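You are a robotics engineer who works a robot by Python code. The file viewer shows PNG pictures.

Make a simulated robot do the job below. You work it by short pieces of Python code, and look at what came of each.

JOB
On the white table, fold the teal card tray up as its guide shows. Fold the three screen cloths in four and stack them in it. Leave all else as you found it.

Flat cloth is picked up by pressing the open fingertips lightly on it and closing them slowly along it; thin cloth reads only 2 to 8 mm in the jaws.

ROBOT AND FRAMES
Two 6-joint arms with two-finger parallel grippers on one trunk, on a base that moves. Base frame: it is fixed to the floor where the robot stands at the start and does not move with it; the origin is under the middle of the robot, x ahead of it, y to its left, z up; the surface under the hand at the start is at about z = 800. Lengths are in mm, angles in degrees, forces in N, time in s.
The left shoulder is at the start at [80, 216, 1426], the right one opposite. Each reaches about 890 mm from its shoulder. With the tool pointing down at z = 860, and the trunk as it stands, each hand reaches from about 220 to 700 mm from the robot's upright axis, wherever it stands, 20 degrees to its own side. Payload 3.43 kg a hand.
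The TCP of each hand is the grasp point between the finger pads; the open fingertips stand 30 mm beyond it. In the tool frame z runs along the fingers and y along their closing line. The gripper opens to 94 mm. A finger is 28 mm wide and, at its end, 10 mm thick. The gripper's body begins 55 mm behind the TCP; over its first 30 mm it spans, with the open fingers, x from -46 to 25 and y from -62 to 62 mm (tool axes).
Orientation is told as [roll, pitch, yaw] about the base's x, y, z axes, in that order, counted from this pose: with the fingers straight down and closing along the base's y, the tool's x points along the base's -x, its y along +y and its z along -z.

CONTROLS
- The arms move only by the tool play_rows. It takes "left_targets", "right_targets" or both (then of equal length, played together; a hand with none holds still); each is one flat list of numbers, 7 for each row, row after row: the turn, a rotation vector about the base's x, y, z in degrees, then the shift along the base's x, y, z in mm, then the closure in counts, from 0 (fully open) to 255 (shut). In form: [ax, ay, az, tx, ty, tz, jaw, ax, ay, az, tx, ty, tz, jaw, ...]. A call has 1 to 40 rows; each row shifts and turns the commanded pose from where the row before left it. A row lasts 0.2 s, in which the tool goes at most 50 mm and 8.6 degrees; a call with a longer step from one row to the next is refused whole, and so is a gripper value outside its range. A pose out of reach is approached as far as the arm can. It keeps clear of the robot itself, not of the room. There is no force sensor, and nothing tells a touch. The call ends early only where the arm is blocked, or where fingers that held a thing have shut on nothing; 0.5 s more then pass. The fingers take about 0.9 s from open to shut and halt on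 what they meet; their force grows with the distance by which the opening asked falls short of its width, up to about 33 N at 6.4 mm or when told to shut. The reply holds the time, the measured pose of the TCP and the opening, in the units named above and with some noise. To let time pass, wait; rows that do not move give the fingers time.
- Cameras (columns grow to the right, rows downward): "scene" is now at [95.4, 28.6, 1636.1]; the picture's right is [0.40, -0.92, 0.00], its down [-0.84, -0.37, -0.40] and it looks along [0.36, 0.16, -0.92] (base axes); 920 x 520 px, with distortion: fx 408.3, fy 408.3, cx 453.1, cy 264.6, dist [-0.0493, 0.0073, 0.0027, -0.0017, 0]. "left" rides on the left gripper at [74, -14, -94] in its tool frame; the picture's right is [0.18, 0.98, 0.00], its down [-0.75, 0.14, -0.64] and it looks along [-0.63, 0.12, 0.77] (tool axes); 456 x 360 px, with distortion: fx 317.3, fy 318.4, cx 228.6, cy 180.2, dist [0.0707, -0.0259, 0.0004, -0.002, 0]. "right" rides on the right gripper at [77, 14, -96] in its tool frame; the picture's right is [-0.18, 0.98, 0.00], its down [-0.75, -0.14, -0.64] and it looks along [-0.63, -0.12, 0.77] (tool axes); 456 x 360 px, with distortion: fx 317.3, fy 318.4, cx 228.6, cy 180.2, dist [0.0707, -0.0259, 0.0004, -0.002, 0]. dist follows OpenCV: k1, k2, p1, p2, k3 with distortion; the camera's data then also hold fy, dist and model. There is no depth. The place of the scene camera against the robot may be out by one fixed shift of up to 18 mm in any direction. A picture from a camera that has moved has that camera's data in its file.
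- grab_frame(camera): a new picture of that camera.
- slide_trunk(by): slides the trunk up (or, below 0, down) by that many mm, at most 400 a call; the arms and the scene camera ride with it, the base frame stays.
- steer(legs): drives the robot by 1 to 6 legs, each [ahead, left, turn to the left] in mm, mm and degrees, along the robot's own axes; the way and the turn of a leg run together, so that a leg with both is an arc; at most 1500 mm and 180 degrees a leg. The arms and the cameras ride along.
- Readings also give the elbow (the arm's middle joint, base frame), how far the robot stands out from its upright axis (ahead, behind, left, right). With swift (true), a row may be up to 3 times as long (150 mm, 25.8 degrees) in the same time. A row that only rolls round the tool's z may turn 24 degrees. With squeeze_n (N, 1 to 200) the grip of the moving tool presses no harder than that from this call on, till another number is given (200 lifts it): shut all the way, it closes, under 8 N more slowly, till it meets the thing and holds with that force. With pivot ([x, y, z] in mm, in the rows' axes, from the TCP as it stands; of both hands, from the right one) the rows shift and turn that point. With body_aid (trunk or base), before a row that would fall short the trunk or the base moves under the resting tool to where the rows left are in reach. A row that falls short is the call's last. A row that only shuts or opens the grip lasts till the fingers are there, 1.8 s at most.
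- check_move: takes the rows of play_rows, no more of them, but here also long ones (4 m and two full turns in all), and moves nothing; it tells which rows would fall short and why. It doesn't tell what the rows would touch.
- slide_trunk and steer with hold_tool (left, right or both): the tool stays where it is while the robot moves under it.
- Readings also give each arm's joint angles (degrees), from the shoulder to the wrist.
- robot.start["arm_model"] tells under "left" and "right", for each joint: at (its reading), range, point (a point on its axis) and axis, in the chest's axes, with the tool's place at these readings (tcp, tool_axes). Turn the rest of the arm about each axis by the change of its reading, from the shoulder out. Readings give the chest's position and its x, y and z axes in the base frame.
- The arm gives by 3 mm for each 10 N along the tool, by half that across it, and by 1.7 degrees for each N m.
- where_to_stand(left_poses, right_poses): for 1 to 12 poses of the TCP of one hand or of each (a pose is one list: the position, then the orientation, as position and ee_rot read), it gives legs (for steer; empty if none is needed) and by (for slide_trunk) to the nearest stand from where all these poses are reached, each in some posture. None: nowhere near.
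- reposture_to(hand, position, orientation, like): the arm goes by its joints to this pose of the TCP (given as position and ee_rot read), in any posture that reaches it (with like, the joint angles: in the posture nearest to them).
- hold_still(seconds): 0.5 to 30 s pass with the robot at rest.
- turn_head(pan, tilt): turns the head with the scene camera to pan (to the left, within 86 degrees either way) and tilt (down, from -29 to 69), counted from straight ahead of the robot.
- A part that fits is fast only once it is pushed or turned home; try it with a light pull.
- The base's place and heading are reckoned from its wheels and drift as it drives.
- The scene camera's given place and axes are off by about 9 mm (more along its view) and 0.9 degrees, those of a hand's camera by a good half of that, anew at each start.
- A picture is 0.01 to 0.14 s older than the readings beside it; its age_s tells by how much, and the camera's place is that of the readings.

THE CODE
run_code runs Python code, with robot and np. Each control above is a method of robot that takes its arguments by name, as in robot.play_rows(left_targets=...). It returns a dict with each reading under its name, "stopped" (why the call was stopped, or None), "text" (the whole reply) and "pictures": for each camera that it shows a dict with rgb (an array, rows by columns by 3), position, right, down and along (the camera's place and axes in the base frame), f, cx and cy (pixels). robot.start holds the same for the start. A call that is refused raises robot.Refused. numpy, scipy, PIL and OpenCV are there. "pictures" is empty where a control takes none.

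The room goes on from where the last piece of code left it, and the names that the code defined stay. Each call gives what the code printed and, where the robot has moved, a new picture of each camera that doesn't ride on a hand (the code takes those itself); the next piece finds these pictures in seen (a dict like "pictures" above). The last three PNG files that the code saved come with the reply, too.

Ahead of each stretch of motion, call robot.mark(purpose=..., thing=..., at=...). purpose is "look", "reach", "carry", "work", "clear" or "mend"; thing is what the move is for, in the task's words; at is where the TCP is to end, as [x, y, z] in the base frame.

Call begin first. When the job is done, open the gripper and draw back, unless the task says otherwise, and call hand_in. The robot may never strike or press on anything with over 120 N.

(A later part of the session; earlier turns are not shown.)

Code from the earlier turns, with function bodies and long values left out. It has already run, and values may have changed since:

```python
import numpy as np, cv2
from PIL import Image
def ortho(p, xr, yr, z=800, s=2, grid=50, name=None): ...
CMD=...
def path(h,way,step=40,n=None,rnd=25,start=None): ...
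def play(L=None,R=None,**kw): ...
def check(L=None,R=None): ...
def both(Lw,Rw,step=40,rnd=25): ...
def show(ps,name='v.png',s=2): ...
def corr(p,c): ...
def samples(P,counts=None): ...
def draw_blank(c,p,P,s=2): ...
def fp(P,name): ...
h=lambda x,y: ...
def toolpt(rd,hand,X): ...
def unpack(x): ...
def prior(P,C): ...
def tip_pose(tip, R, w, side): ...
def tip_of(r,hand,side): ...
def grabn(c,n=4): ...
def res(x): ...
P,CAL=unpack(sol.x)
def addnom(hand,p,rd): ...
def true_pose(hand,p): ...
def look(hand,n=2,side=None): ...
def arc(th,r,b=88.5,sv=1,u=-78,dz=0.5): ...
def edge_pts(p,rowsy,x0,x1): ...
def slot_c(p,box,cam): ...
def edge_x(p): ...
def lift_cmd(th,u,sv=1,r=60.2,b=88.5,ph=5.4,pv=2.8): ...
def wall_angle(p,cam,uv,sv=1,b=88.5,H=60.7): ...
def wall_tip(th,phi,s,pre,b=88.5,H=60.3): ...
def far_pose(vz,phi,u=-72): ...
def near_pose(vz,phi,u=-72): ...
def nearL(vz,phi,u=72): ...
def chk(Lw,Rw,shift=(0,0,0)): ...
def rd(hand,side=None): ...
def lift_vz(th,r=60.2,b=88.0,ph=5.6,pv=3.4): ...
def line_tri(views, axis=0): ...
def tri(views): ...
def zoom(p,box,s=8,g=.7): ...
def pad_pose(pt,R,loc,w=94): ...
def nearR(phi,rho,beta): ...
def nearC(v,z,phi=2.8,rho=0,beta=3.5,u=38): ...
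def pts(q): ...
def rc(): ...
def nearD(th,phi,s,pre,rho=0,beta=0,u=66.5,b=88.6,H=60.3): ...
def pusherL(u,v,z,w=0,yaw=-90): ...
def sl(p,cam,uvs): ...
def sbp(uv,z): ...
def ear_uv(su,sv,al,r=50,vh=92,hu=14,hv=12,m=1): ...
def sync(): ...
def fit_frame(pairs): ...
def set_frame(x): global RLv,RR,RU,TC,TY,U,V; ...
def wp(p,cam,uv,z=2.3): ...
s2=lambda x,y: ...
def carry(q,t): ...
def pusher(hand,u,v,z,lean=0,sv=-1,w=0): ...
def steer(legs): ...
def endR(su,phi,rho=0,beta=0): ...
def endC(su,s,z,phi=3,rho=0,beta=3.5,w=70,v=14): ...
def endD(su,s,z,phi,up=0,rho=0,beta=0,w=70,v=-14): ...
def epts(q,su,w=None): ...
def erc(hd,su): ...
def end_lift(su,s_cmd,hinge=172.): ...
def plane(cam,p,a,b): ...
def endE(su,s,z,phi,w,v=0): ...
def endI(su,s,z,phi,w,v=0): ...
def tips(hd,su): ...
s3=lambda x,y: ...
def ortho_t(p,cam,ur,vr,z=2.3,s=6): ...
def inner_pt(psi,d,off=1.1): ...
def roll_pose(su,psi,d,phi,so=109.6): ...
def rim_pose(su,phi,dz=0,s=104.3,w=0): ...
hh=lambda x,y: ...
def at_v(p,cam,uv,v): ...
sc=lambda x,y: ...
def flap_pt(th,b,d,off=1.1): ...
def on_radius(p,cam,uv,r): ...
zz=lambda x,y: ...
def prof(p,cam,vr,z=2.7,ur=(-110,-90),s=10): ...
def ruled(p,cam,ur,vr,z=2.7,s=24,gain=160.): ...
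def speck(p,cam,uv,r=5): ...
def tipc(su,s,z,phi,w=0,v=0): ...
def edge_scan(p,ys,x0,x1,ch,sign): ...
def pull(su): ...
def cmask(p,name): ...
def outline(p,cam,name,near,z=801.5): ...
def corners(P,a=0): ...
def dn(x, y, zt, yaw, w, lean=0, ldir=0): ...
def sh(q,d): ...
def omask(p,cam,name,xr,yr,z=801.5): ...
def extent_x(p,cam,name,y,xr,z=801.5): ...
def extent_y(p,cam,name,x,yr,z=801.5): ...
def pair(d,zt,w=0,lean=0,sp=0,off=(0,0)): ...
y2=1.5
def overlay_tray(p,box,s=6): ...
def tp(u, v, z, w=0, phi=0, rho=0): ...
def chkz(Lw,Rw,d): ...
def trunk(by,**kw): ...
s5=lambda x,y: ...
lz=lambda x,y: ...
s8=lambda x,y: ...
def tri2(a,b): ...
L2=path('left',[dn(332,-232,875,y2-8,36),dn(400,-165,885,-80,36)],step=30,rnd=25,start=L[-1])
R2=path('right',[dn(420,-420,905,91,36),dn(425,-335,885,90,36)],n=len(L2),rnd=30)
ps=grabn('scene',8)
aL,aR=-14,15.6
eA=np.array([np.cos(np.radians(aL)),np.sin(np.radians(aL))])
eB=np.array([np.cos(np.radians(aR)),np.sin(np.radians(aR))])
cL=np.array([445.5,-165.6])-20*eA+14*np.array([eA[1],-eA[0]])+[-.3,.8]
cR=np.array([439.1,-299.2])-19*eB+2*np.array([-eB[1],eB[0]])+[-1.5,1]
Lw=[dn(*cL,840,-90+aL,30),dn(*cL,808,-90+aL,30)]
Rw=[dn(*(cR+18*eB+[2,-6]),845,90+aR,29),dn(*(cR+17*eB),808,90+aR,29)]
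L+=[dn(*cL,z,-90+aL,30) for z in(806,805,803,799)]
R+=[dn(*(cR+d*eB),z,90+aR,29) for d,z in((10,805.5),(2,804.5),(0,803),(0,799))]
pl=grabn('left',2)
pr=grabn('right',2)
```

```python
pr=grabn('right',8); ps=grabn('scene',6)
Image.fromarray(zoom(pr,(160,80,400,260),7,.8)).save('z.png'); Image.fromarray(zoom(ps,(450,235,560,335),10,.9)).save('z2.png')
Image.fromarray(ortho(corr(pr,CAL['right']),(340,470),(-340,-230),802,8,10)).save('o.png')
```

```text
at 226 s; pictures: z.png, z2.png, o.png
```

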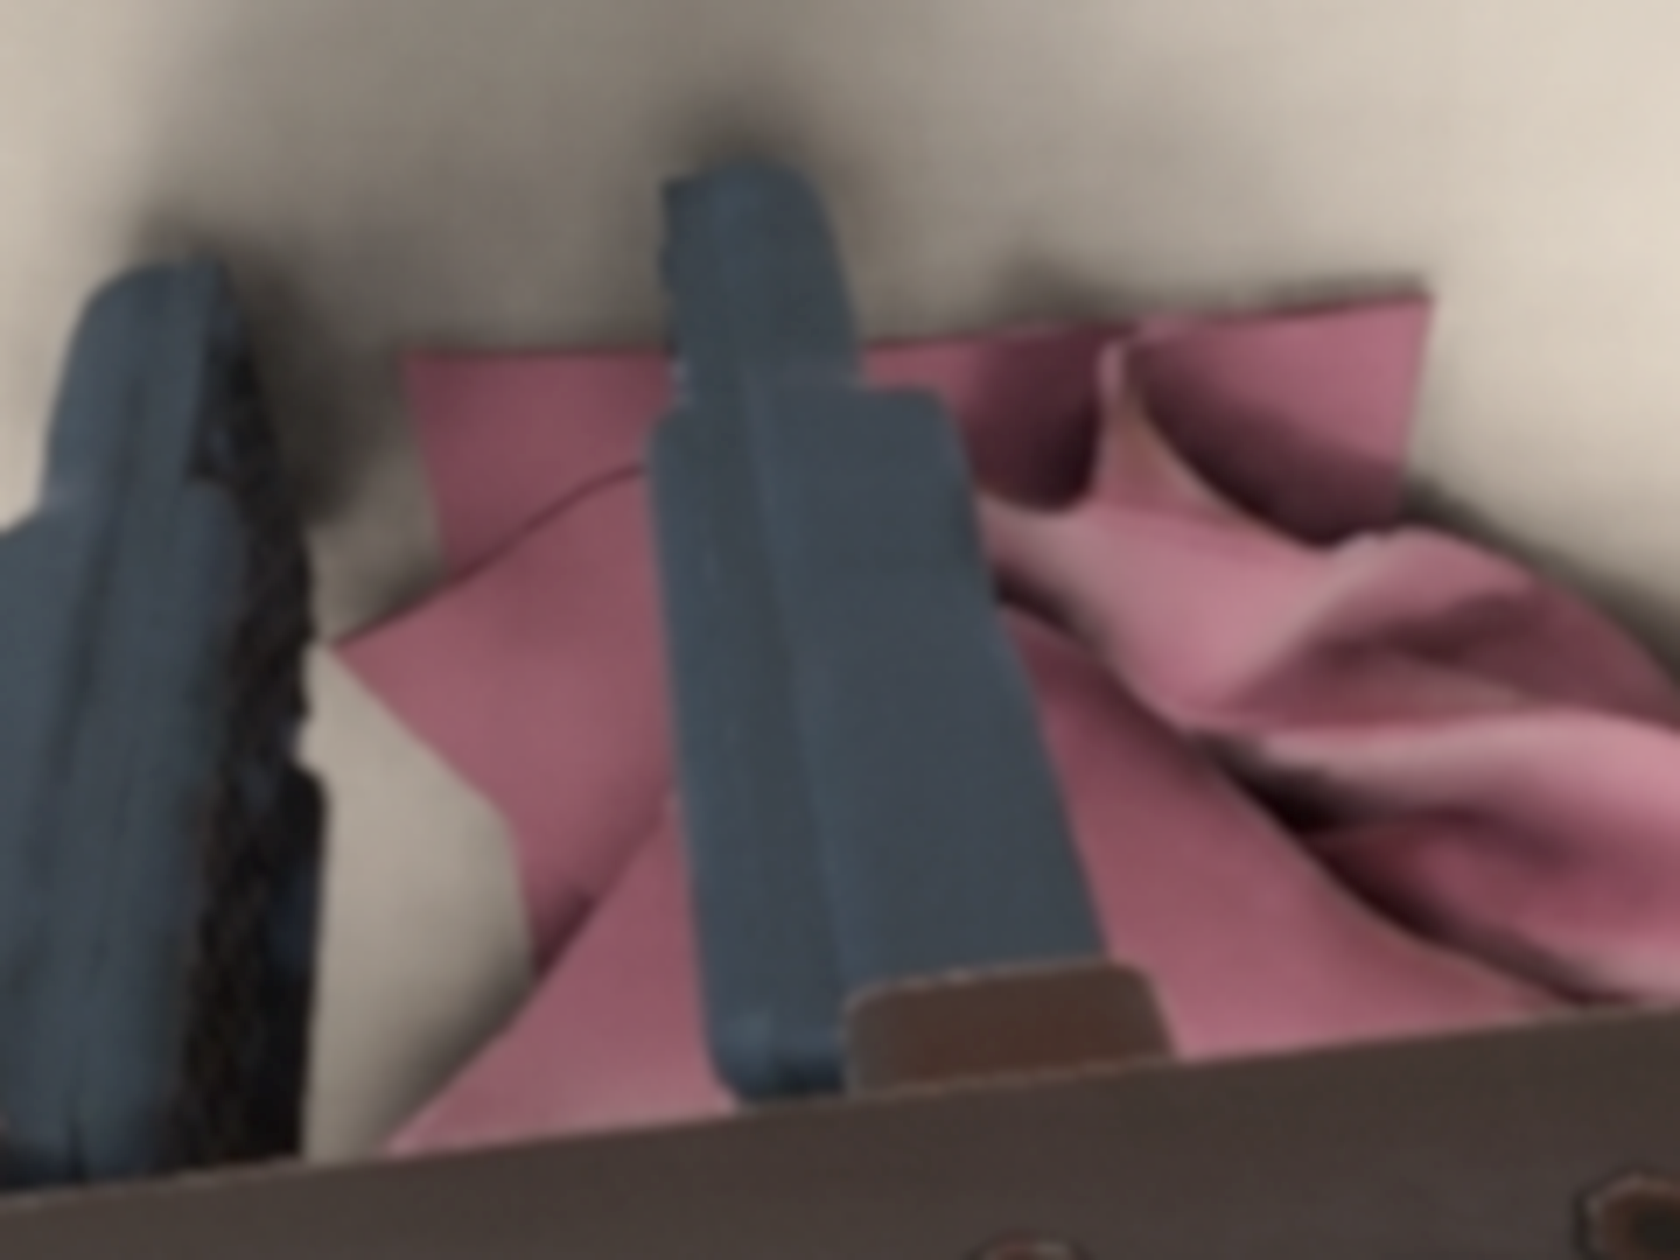

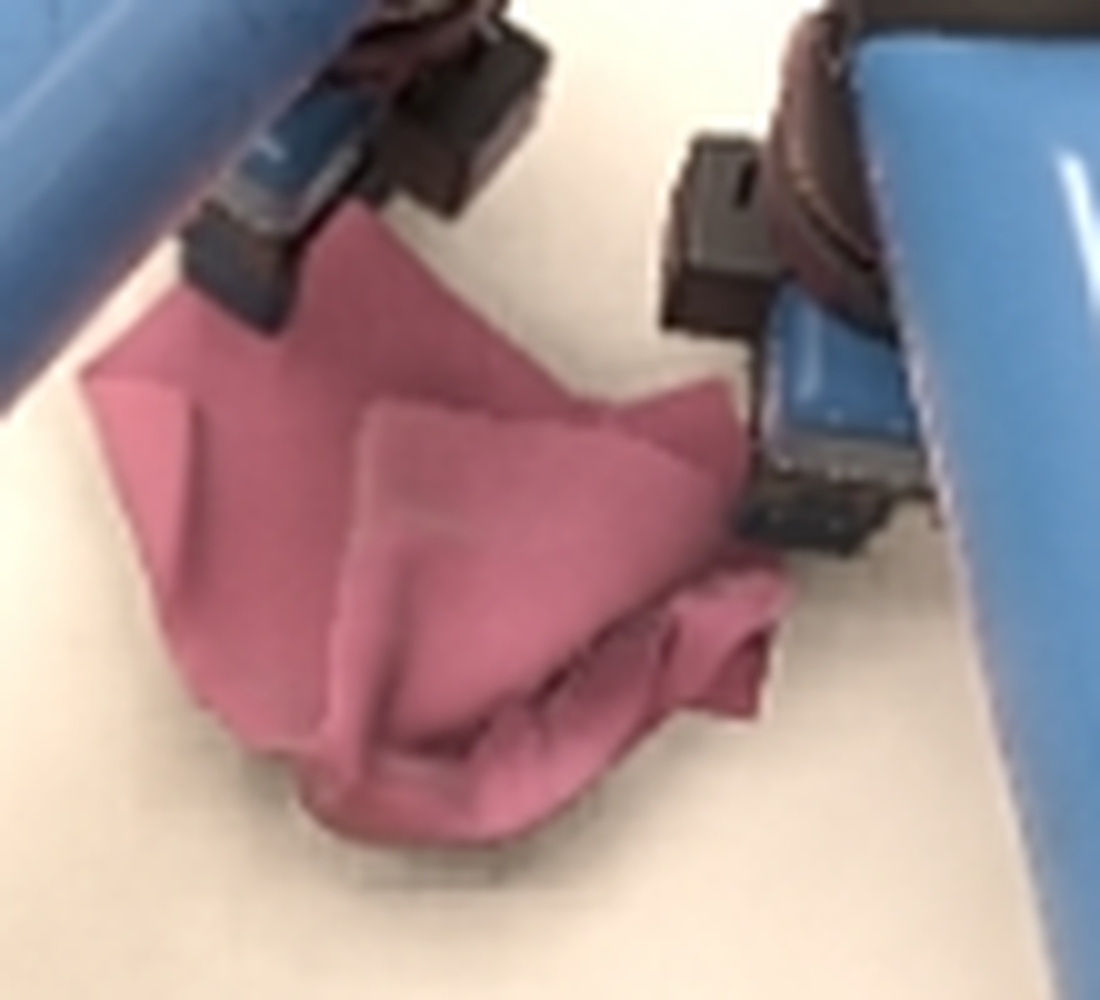

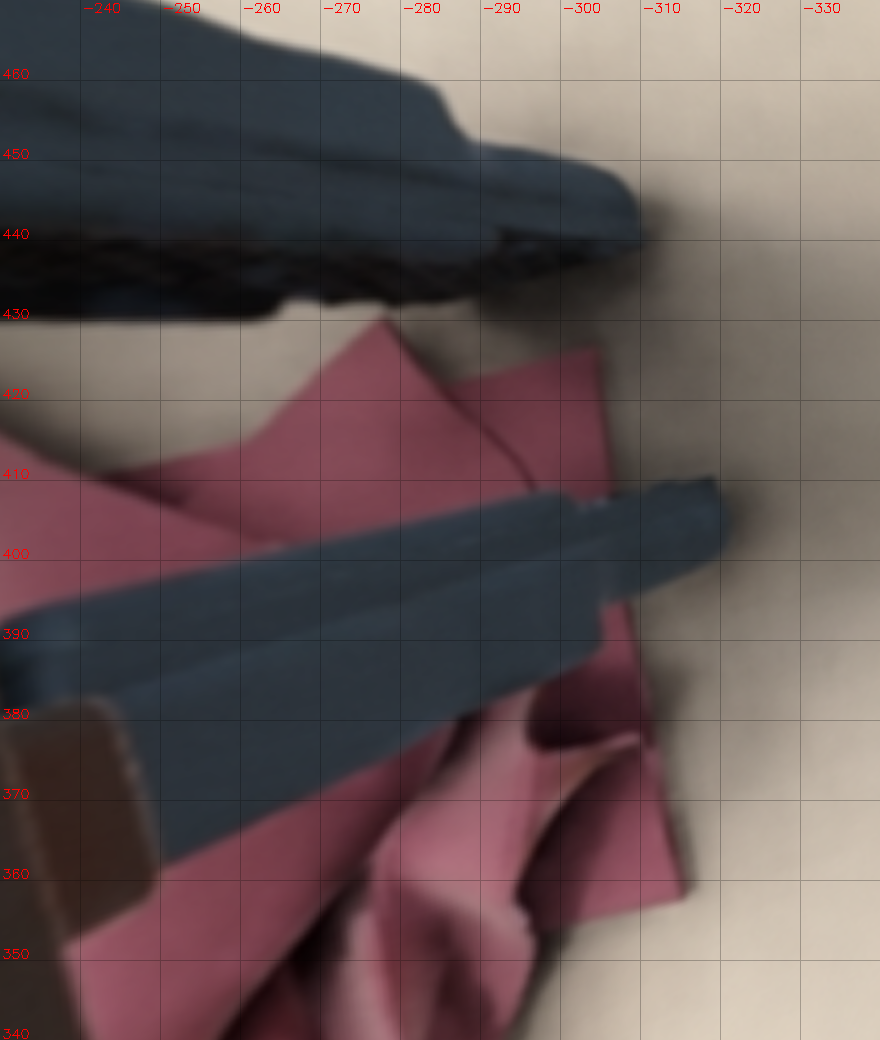

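```python
c1=cR+np.array([14.5,-1.5])
R=[dn(*cR,808,90+aR,29),dn(*(cR+[8,-3]),812,90+aR,29),dn(*c1,809,90+aR,29),dn(*c1,803,90+aR,29),dn(*c1,799.6,90+aR,29)]
R+=[dn(*(c1+np.array([10,-38])*k),799.6,90+aR-6*k,29) for k in(.2,.5,.8,1)]+[dn(*(c1+[10,-38]),806,90+aR-6,29),dn(*(c1+[7,-37]),815,90+aR-6,29)]
L=[dn(*cL,799,-90+aL,w) for w in(24,18,12,6,0)]
robot.mark(purpose='mend',thing='pink screen cloth, right corner',at=R[-1]['p'].round().tolist())
play(L,R,squeeze_n=200)
pl=grabn('left',2); pr=grabn('right',4); show([pl,pr],'h.png',2)
Image.fromarray(ortho(corr(pr,CAL['right']),(340,480),(-380,-250),801.5,6,10)).save('o.png')
```

```text
t 228.8 stopped: None
  left [ 423.1 -174.8  831.4] [-0.1, 0.2, -103.9] w 2.5 err [ 0.7 -1.3  2.4] aerr 0.2
  right [ 441.  -341.6  845.9] [-0.4, 0.2, 100.0] w 28.1 err [ 0.7 -1.7  0.9] aerr 0.6
at 229 s; pictures: scene, h.png, o.png
```

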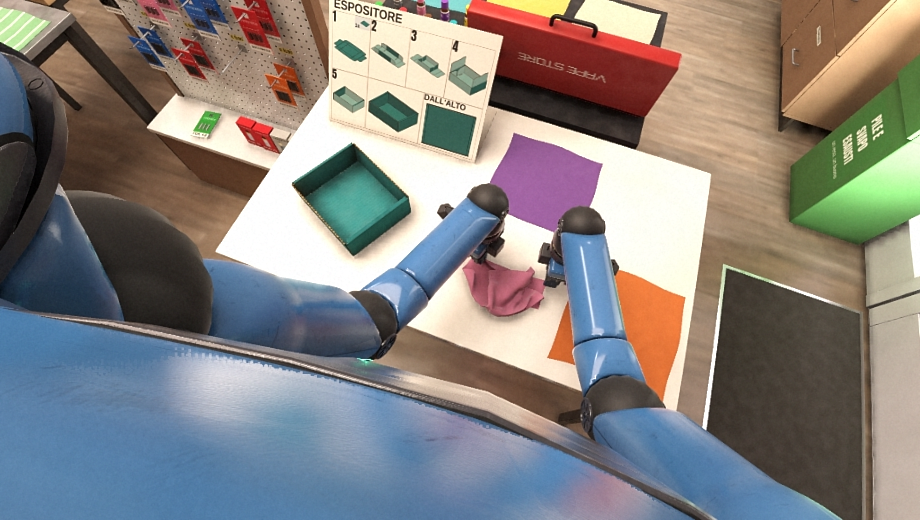

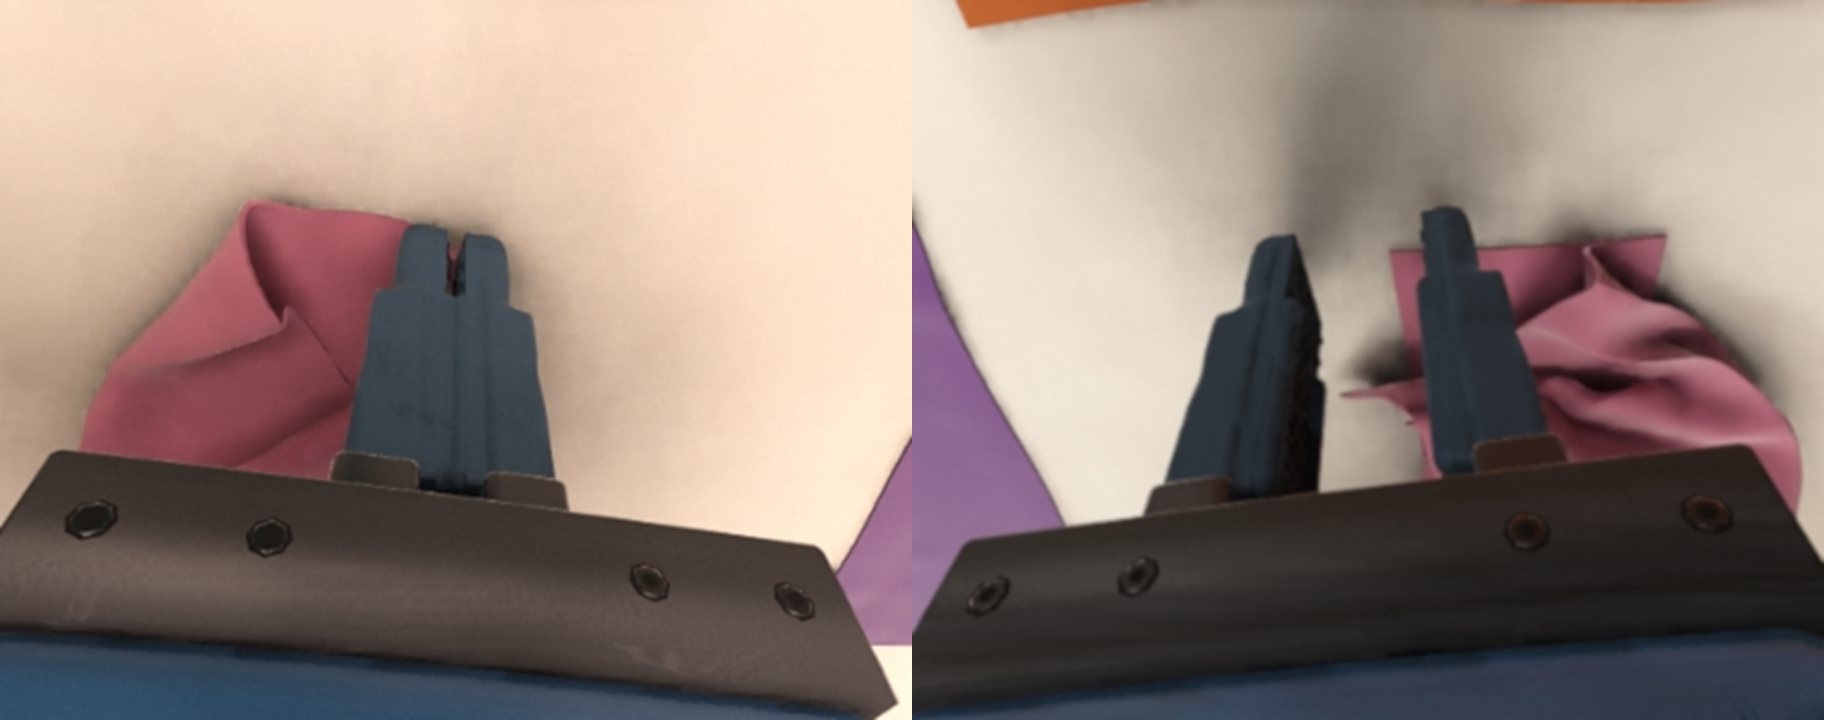

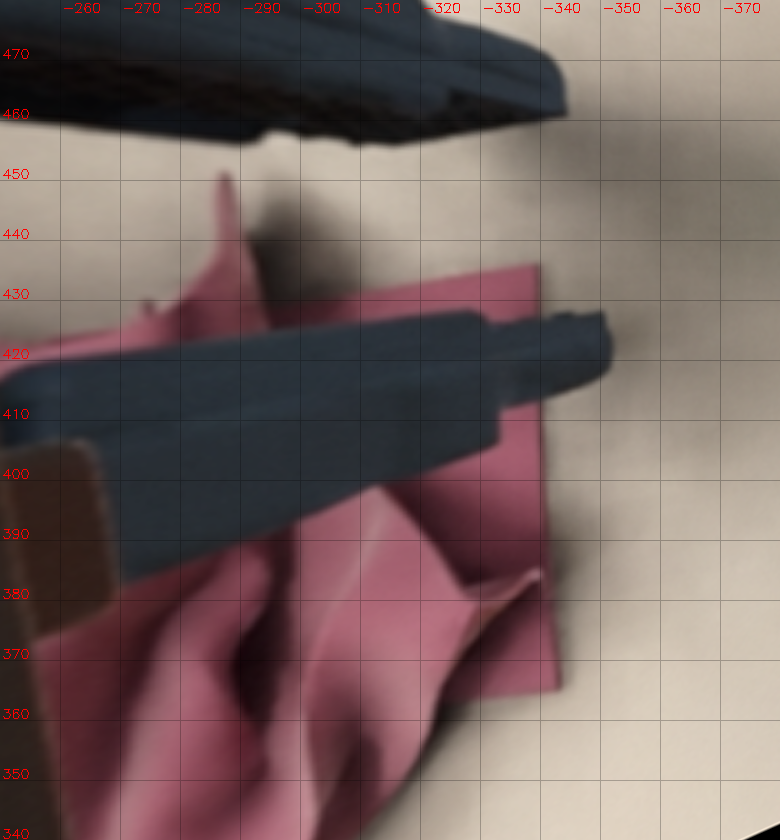

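```python
cR=np.array([416.3,-334.2]); aR=5
R=[dn(430,-338,817,98,29),dn(*(cR+[2,0]),814,90+aR,29),dn(*cR,806,90+aR,29),dn(*cR,802,90+aR,29),dn(*cR,799.3,90+aR,29),dn(*cR,799.3,90+aR,29)]+[dn(*cR,799.3,90+aR,w) for w in(23,17,11,5,0)]
play(None,R,squeeze_n=200)
pr=grabn('right',2); ps=grabn('scene',2); show([pr],'h.png',2); Image.fromarray(zoom(ps,(450,235,580,335),8,.9)).save('z2.png')
def hang(xc,yc,half,zt,lean,yl=-90,yr=90,w=0): return dn(xc,yc+half,zt,yl,w,lean,180),dn(xc,yc-half,zt,yr,w,lean,180)
W=[(dn(423,-170,830,-102,0),dn(418,-338,830,95,0)),hang(435,-245,103,900,2,-95,92),hang(465,-235,112,985,9),hang(505,-225,113,1048,14)]
L,R=both([a for a,b in W],[b for a,b in W],step=28,rnd=30)
W2=[hang(*a) for a in((490,-222,113,1030,14),(400,-215,114,925,16),(305,-210,115,825,18),(285,-210,115,810,18))]
L2,R2=path('left',[a for a,b in W2],n=16,start=L[-1]),path('right',[b for a,b in W2],n=16,start=R[-1])
print(len(L)); check(L+L2,R+R2)
```

```text
t 231.9 stopped: None
  left [ 423.  -174.8  831.4] [0.0, 0.2, -103.9] w 2.5 err [ 0.6 -1.3  2.4] aerr 0.2
  right [ 418.6 -334.9  831.8] [-0.4, -0.4, 95.4] w 2.2 err [ 2.3 -0.7  2.5] aerr 0.7
11
every row is in reach
at 232 s; pictures: scene, h.png, z2.png
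```

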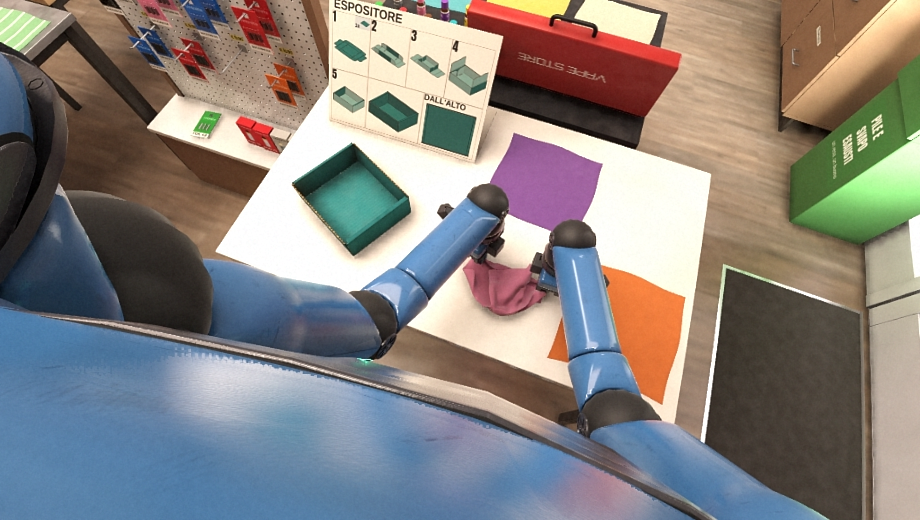

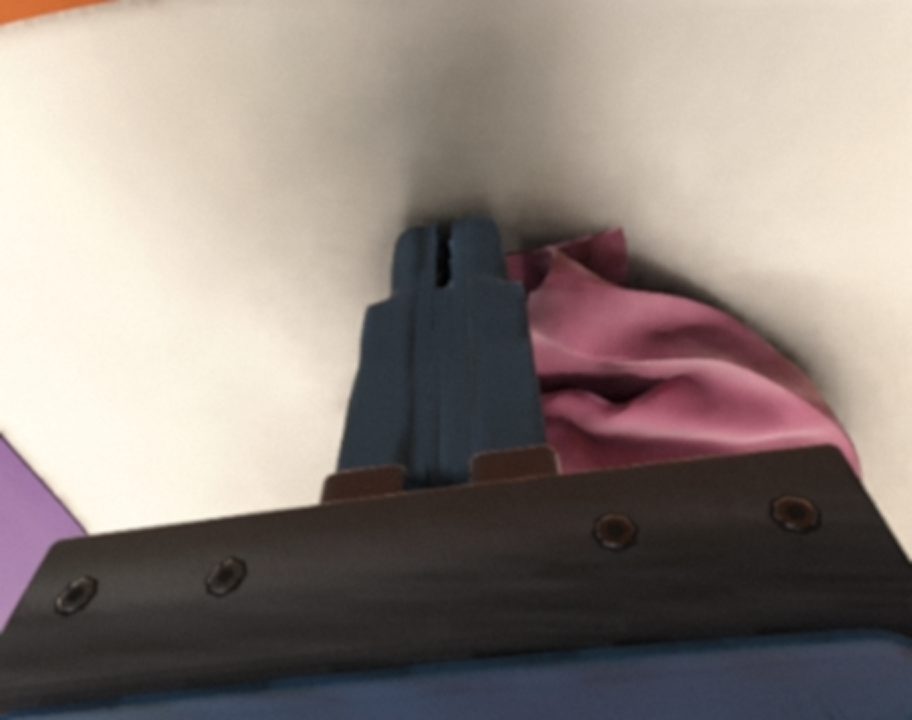

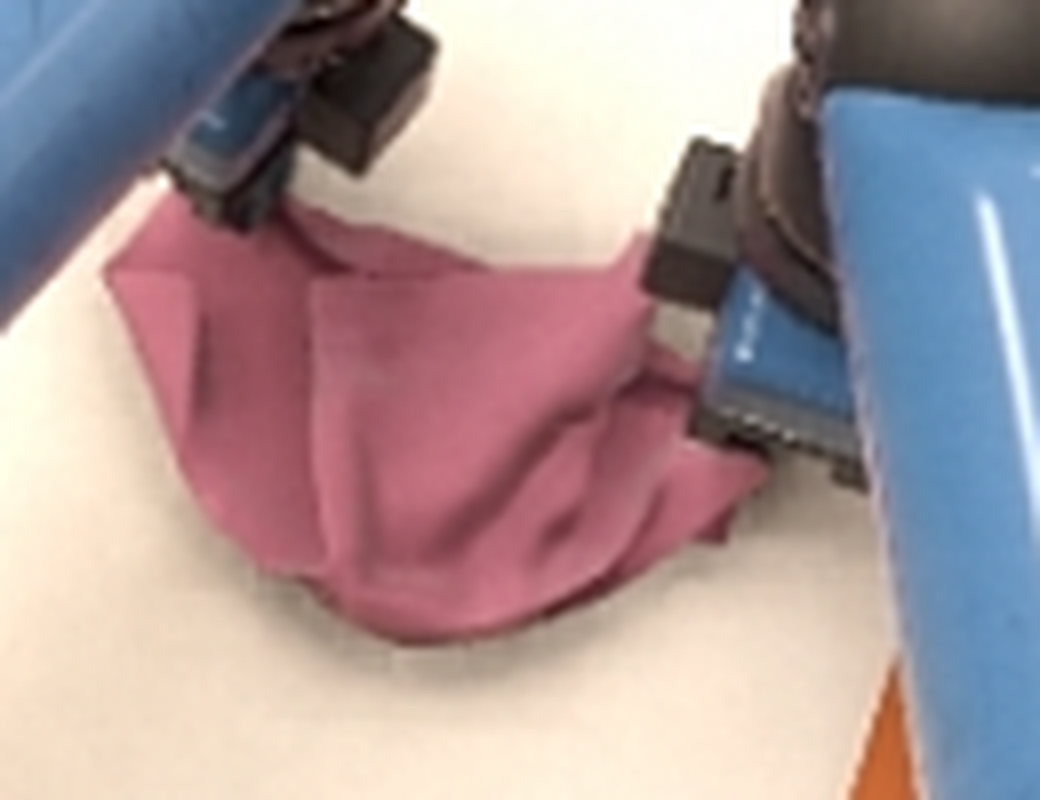

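```python
W=[(dn(426,-170,825,-102,0),dn(422,-338,825,95,0)),hang(450,-248,100,890,2,-95,92),hang(480,-235,110,980,9),hang(508,-225,111.5,1050,14)]
L,R=both([a for a,b in W],[b for a,b in W],step=26,rnd=30)
robot.mark(purpose='mend',thing='pink screen cloth, hang it out',at=L[-1]['p'].round().tolist())
play(L,R)
ps=grabn('scene',1); pl=grabn('left',1); pr=grabn('right',1); ps=grabn('scene',2); pl=grabn('left',1); pr=grabn('right',1); show([pl,pr],'h.png',2)
Image.fromarray(zoom(ps,(440,120,680,320),5,.8)).save('z.png')
```

```text
t 235.4 stopped: None
  left [ 500.4 -114.2 1077.8] [13.4, 0.3, -89.8] w 2.5 err [-0.3 -0.7 -1.3] aerr 0.7
  right [ 502.8 -337.3 1079.3] [-14.2, 0.1, 90.5] w 2.2 err [ 2.1 -0.8  0.2] aerr 0.5
at 237 s; pictures: scene, h.png, z.png
```

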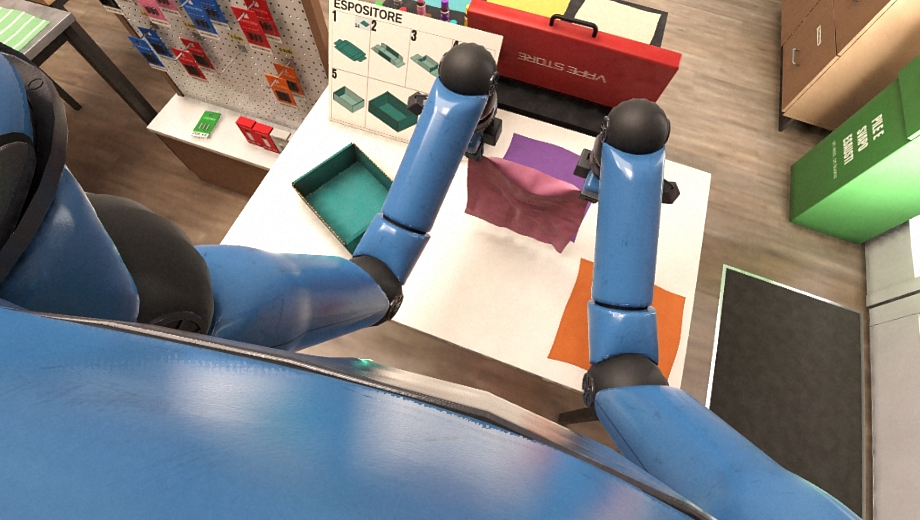

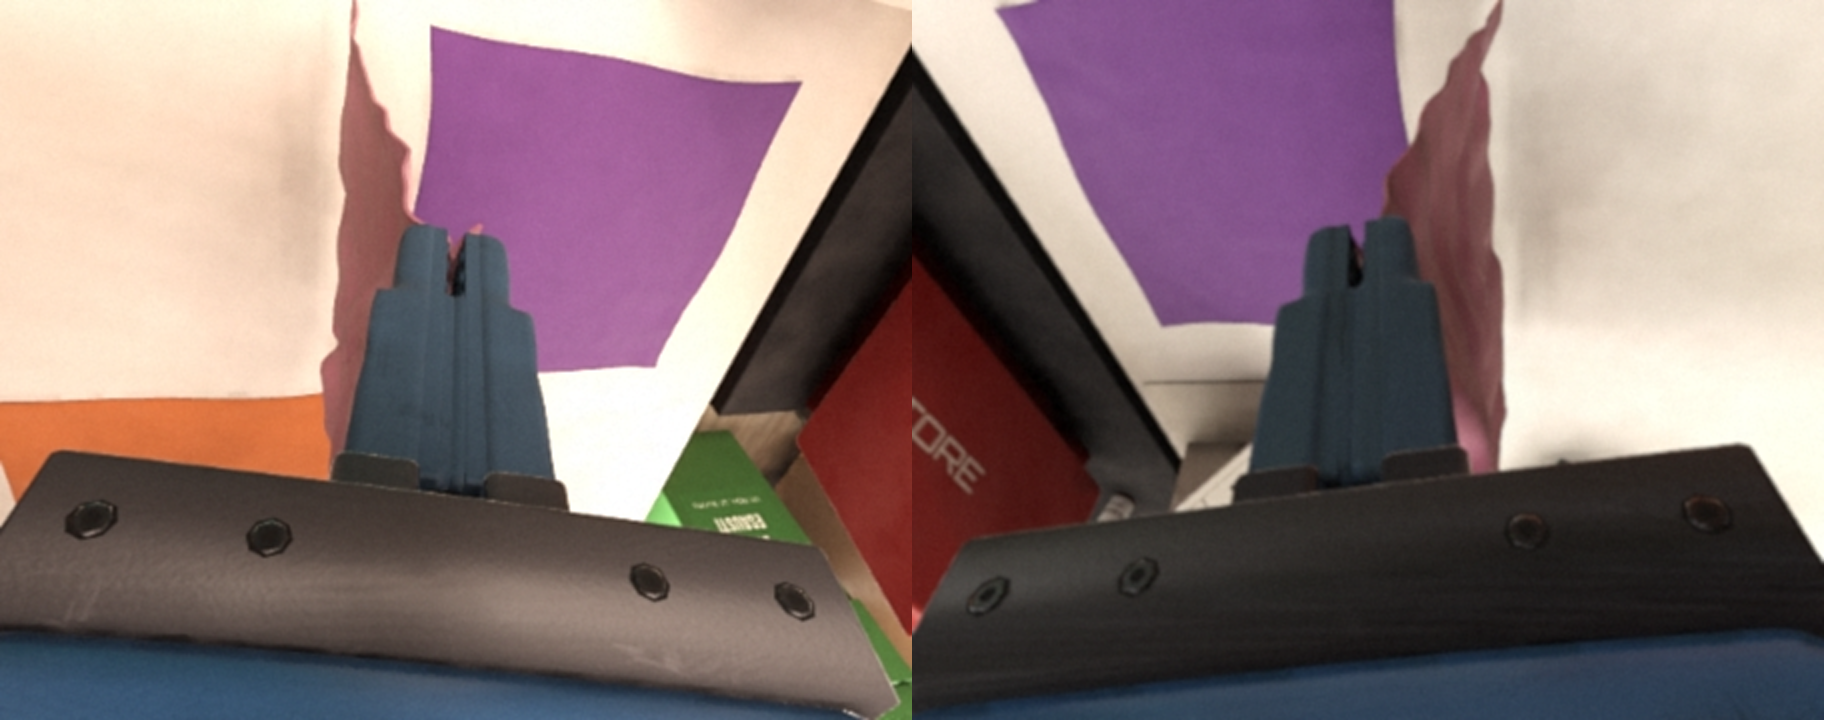

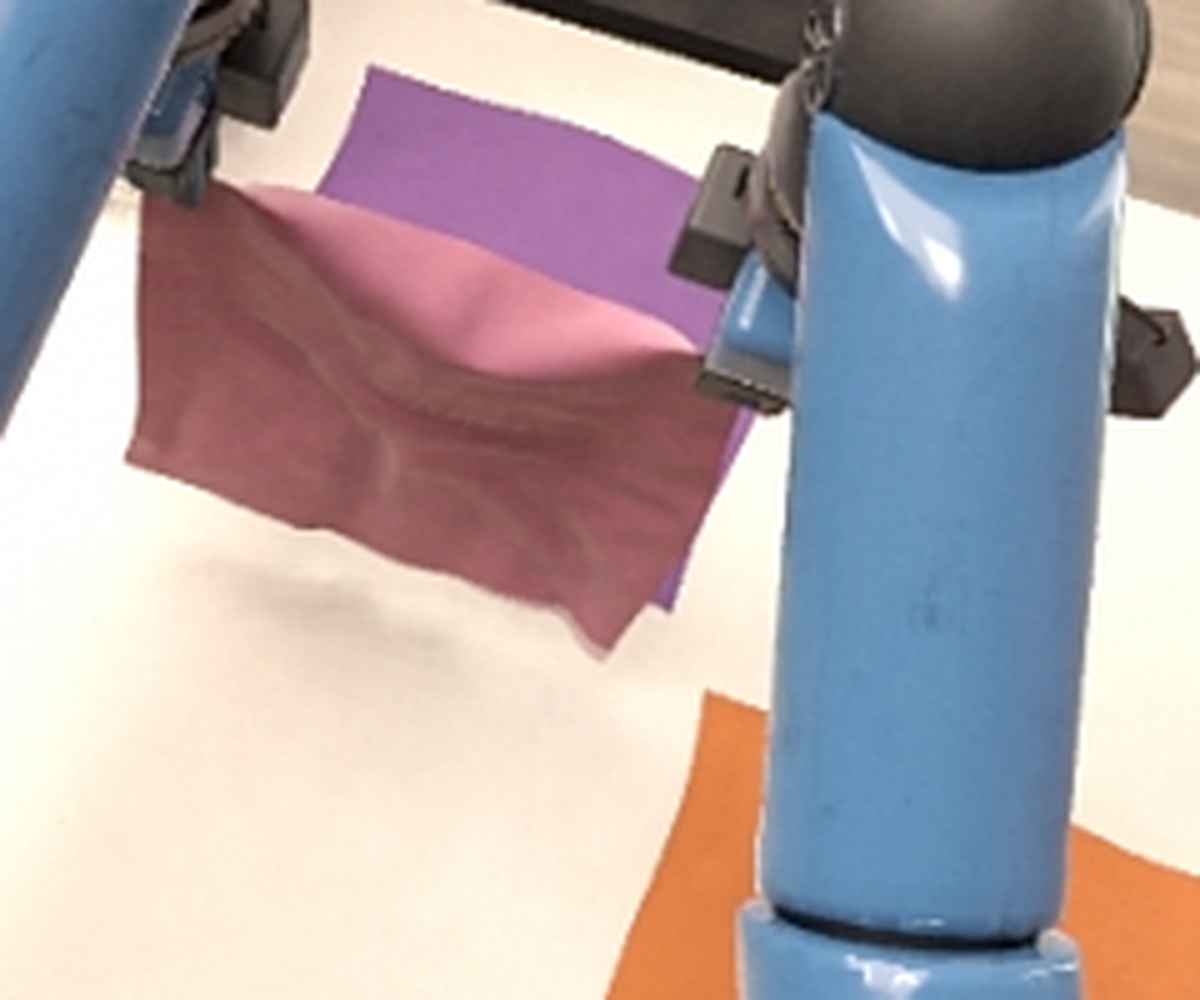

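```python
W2=[hang(*a) for a in((500,-224,113,1030,14),(400,-217,114,928,16),(305,-212,114.5,830,18),(284,-212,114.5,809,18))]
L2,R2=path('left',[a for a,b in W2],n=18,rnd=15),path('right',[b for a,b in W2],n=18,rnd=15)
rel=[hang(x,-212,114.5,z,ln,w=w) for x,z,ln,w in((284,809,18,16),(283,808,18,16),(272,807,17,16),(260,807,15,16),(256,825,12,20),(270,860,8,30))]
check(L2+[a for a,b in rel],R2+[b for a,b in rel])
robot.mark(purpose='mend',thing='pink screen cloth, lay it flat',at=L2[-1]['p'].round().tolist())
play(L2,R2)
ps=grabn('scene',2); pl=grabn('left',1); pr=grabn('right',1); show([pl,pr],'h.png',2)
Image.fromarray(ortho(corr(ps,CAL['scene']),(210,580),(-420,-50),801.5,2.5,50)).save('o.png')
```

```text
every row is in reach
t 241.9 stopped: None
  left [274.1 -97.9 836.3] [17.6, 0.0, -89.9] w 2.5 err [-0.6 -0.4 -1.2] aerr 0.4
  right [ 276.7 -327.6  837.7] [-18.3, -0.2, 90.3] w 2.2 err [ 2.  -1.1  0.2] aerr 0.5
at 242 s; pictures: scene, h.png, o.png
```

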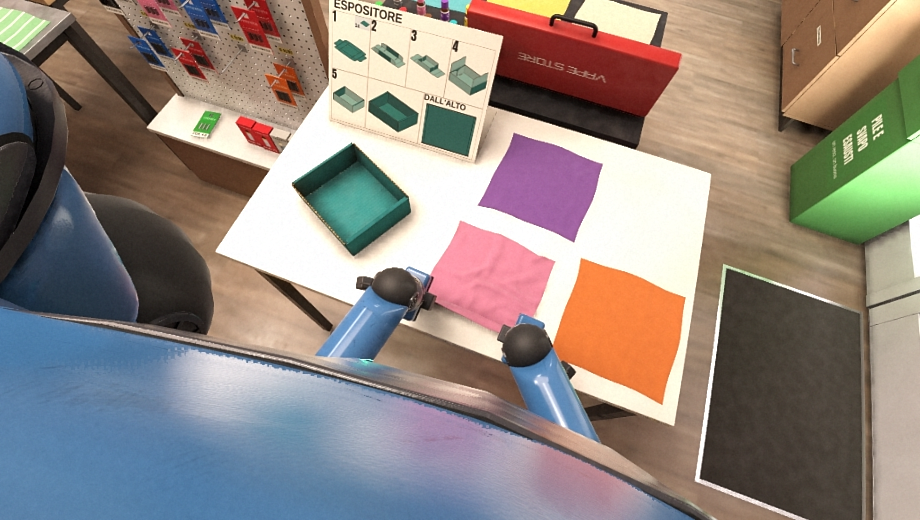

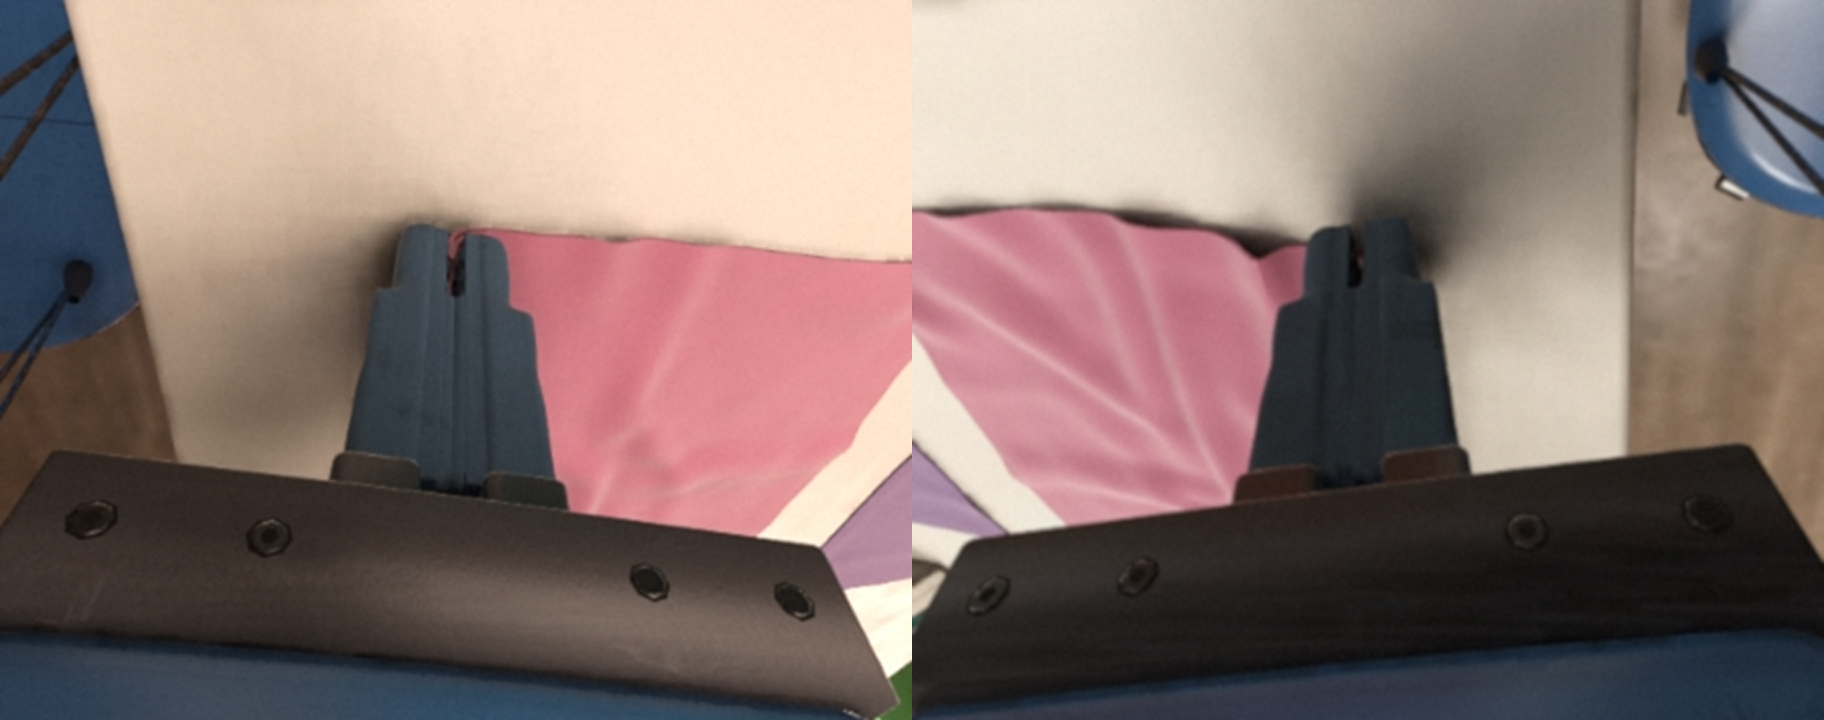

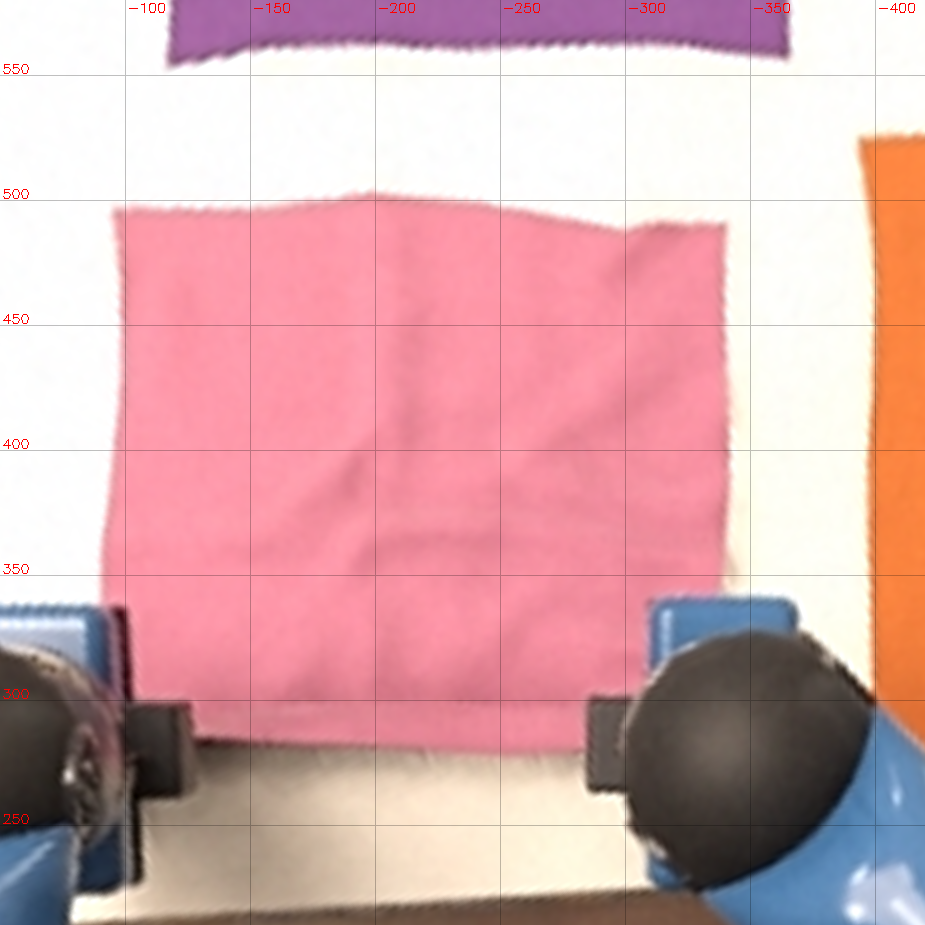

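```python
rel=[hang(x,-212,114.5,z,ln,w=w) for x,z,ln,w in((284,809,18,16),(283,808.5,18,16),(272,807.5,17,16),(260,807.5,15,16),(256,825,12,20))]
L=[a for a,b in rel]; R=[b for a,b in rel]
W=[hang(270,-213,110,875,8,w=35),hang(371,-216,90,915,0,w=44)]
L+=path('left',[a for a,b in W],n=6,start=L[-1]); R+=path('right',[b for a,b in W],n=6,start=R[-1])
robot.mark(purpose='mend',thing='pink screen cloth, middle line',at=[371,-126,900])
play(L,R); trunk(-45)
ps=grabn('scene',3); pl=grabn('left',2); pr=grabn('right',2)
Image.fromarray(np.hstack([ortho(corr(p,CAL[c]),(220,530),(-370,-60),801.5,2.1,50) for p,c in((pl,'left'),(ps,'scene'),(pr,'right'))])).save('o.png'); show([pl,pr],'h.png',2)
```

```text
t 245.1 stopped: None
  left [ 369.8 -126.9  944.2] [-0.5, 0.4, -90.0] w 42.5 err [-1.2 -0.9 -0.8] aerr 0.6
  right [ 372.7 -307.1  945.8] [-0.1, -0.1, 90.5] w 42.8 err [ 1.7 -1.1  0.8] aerr 0.5
t 246.3 stopped: None
  left [ 370.4 -126.8  899. ] [-0.4, 0.4, -90.0] w 42.5 err [-0.6 -0.8 -1. ] aerr 0.6
  right [ 372.7 -307.3  901. ] [-0.2, -0.1, 90.5] w 42.8 err [ 1.7 -1.3  1. ] aerr 0.5
at 246 s; pictures: scene, o.png, h.png
```

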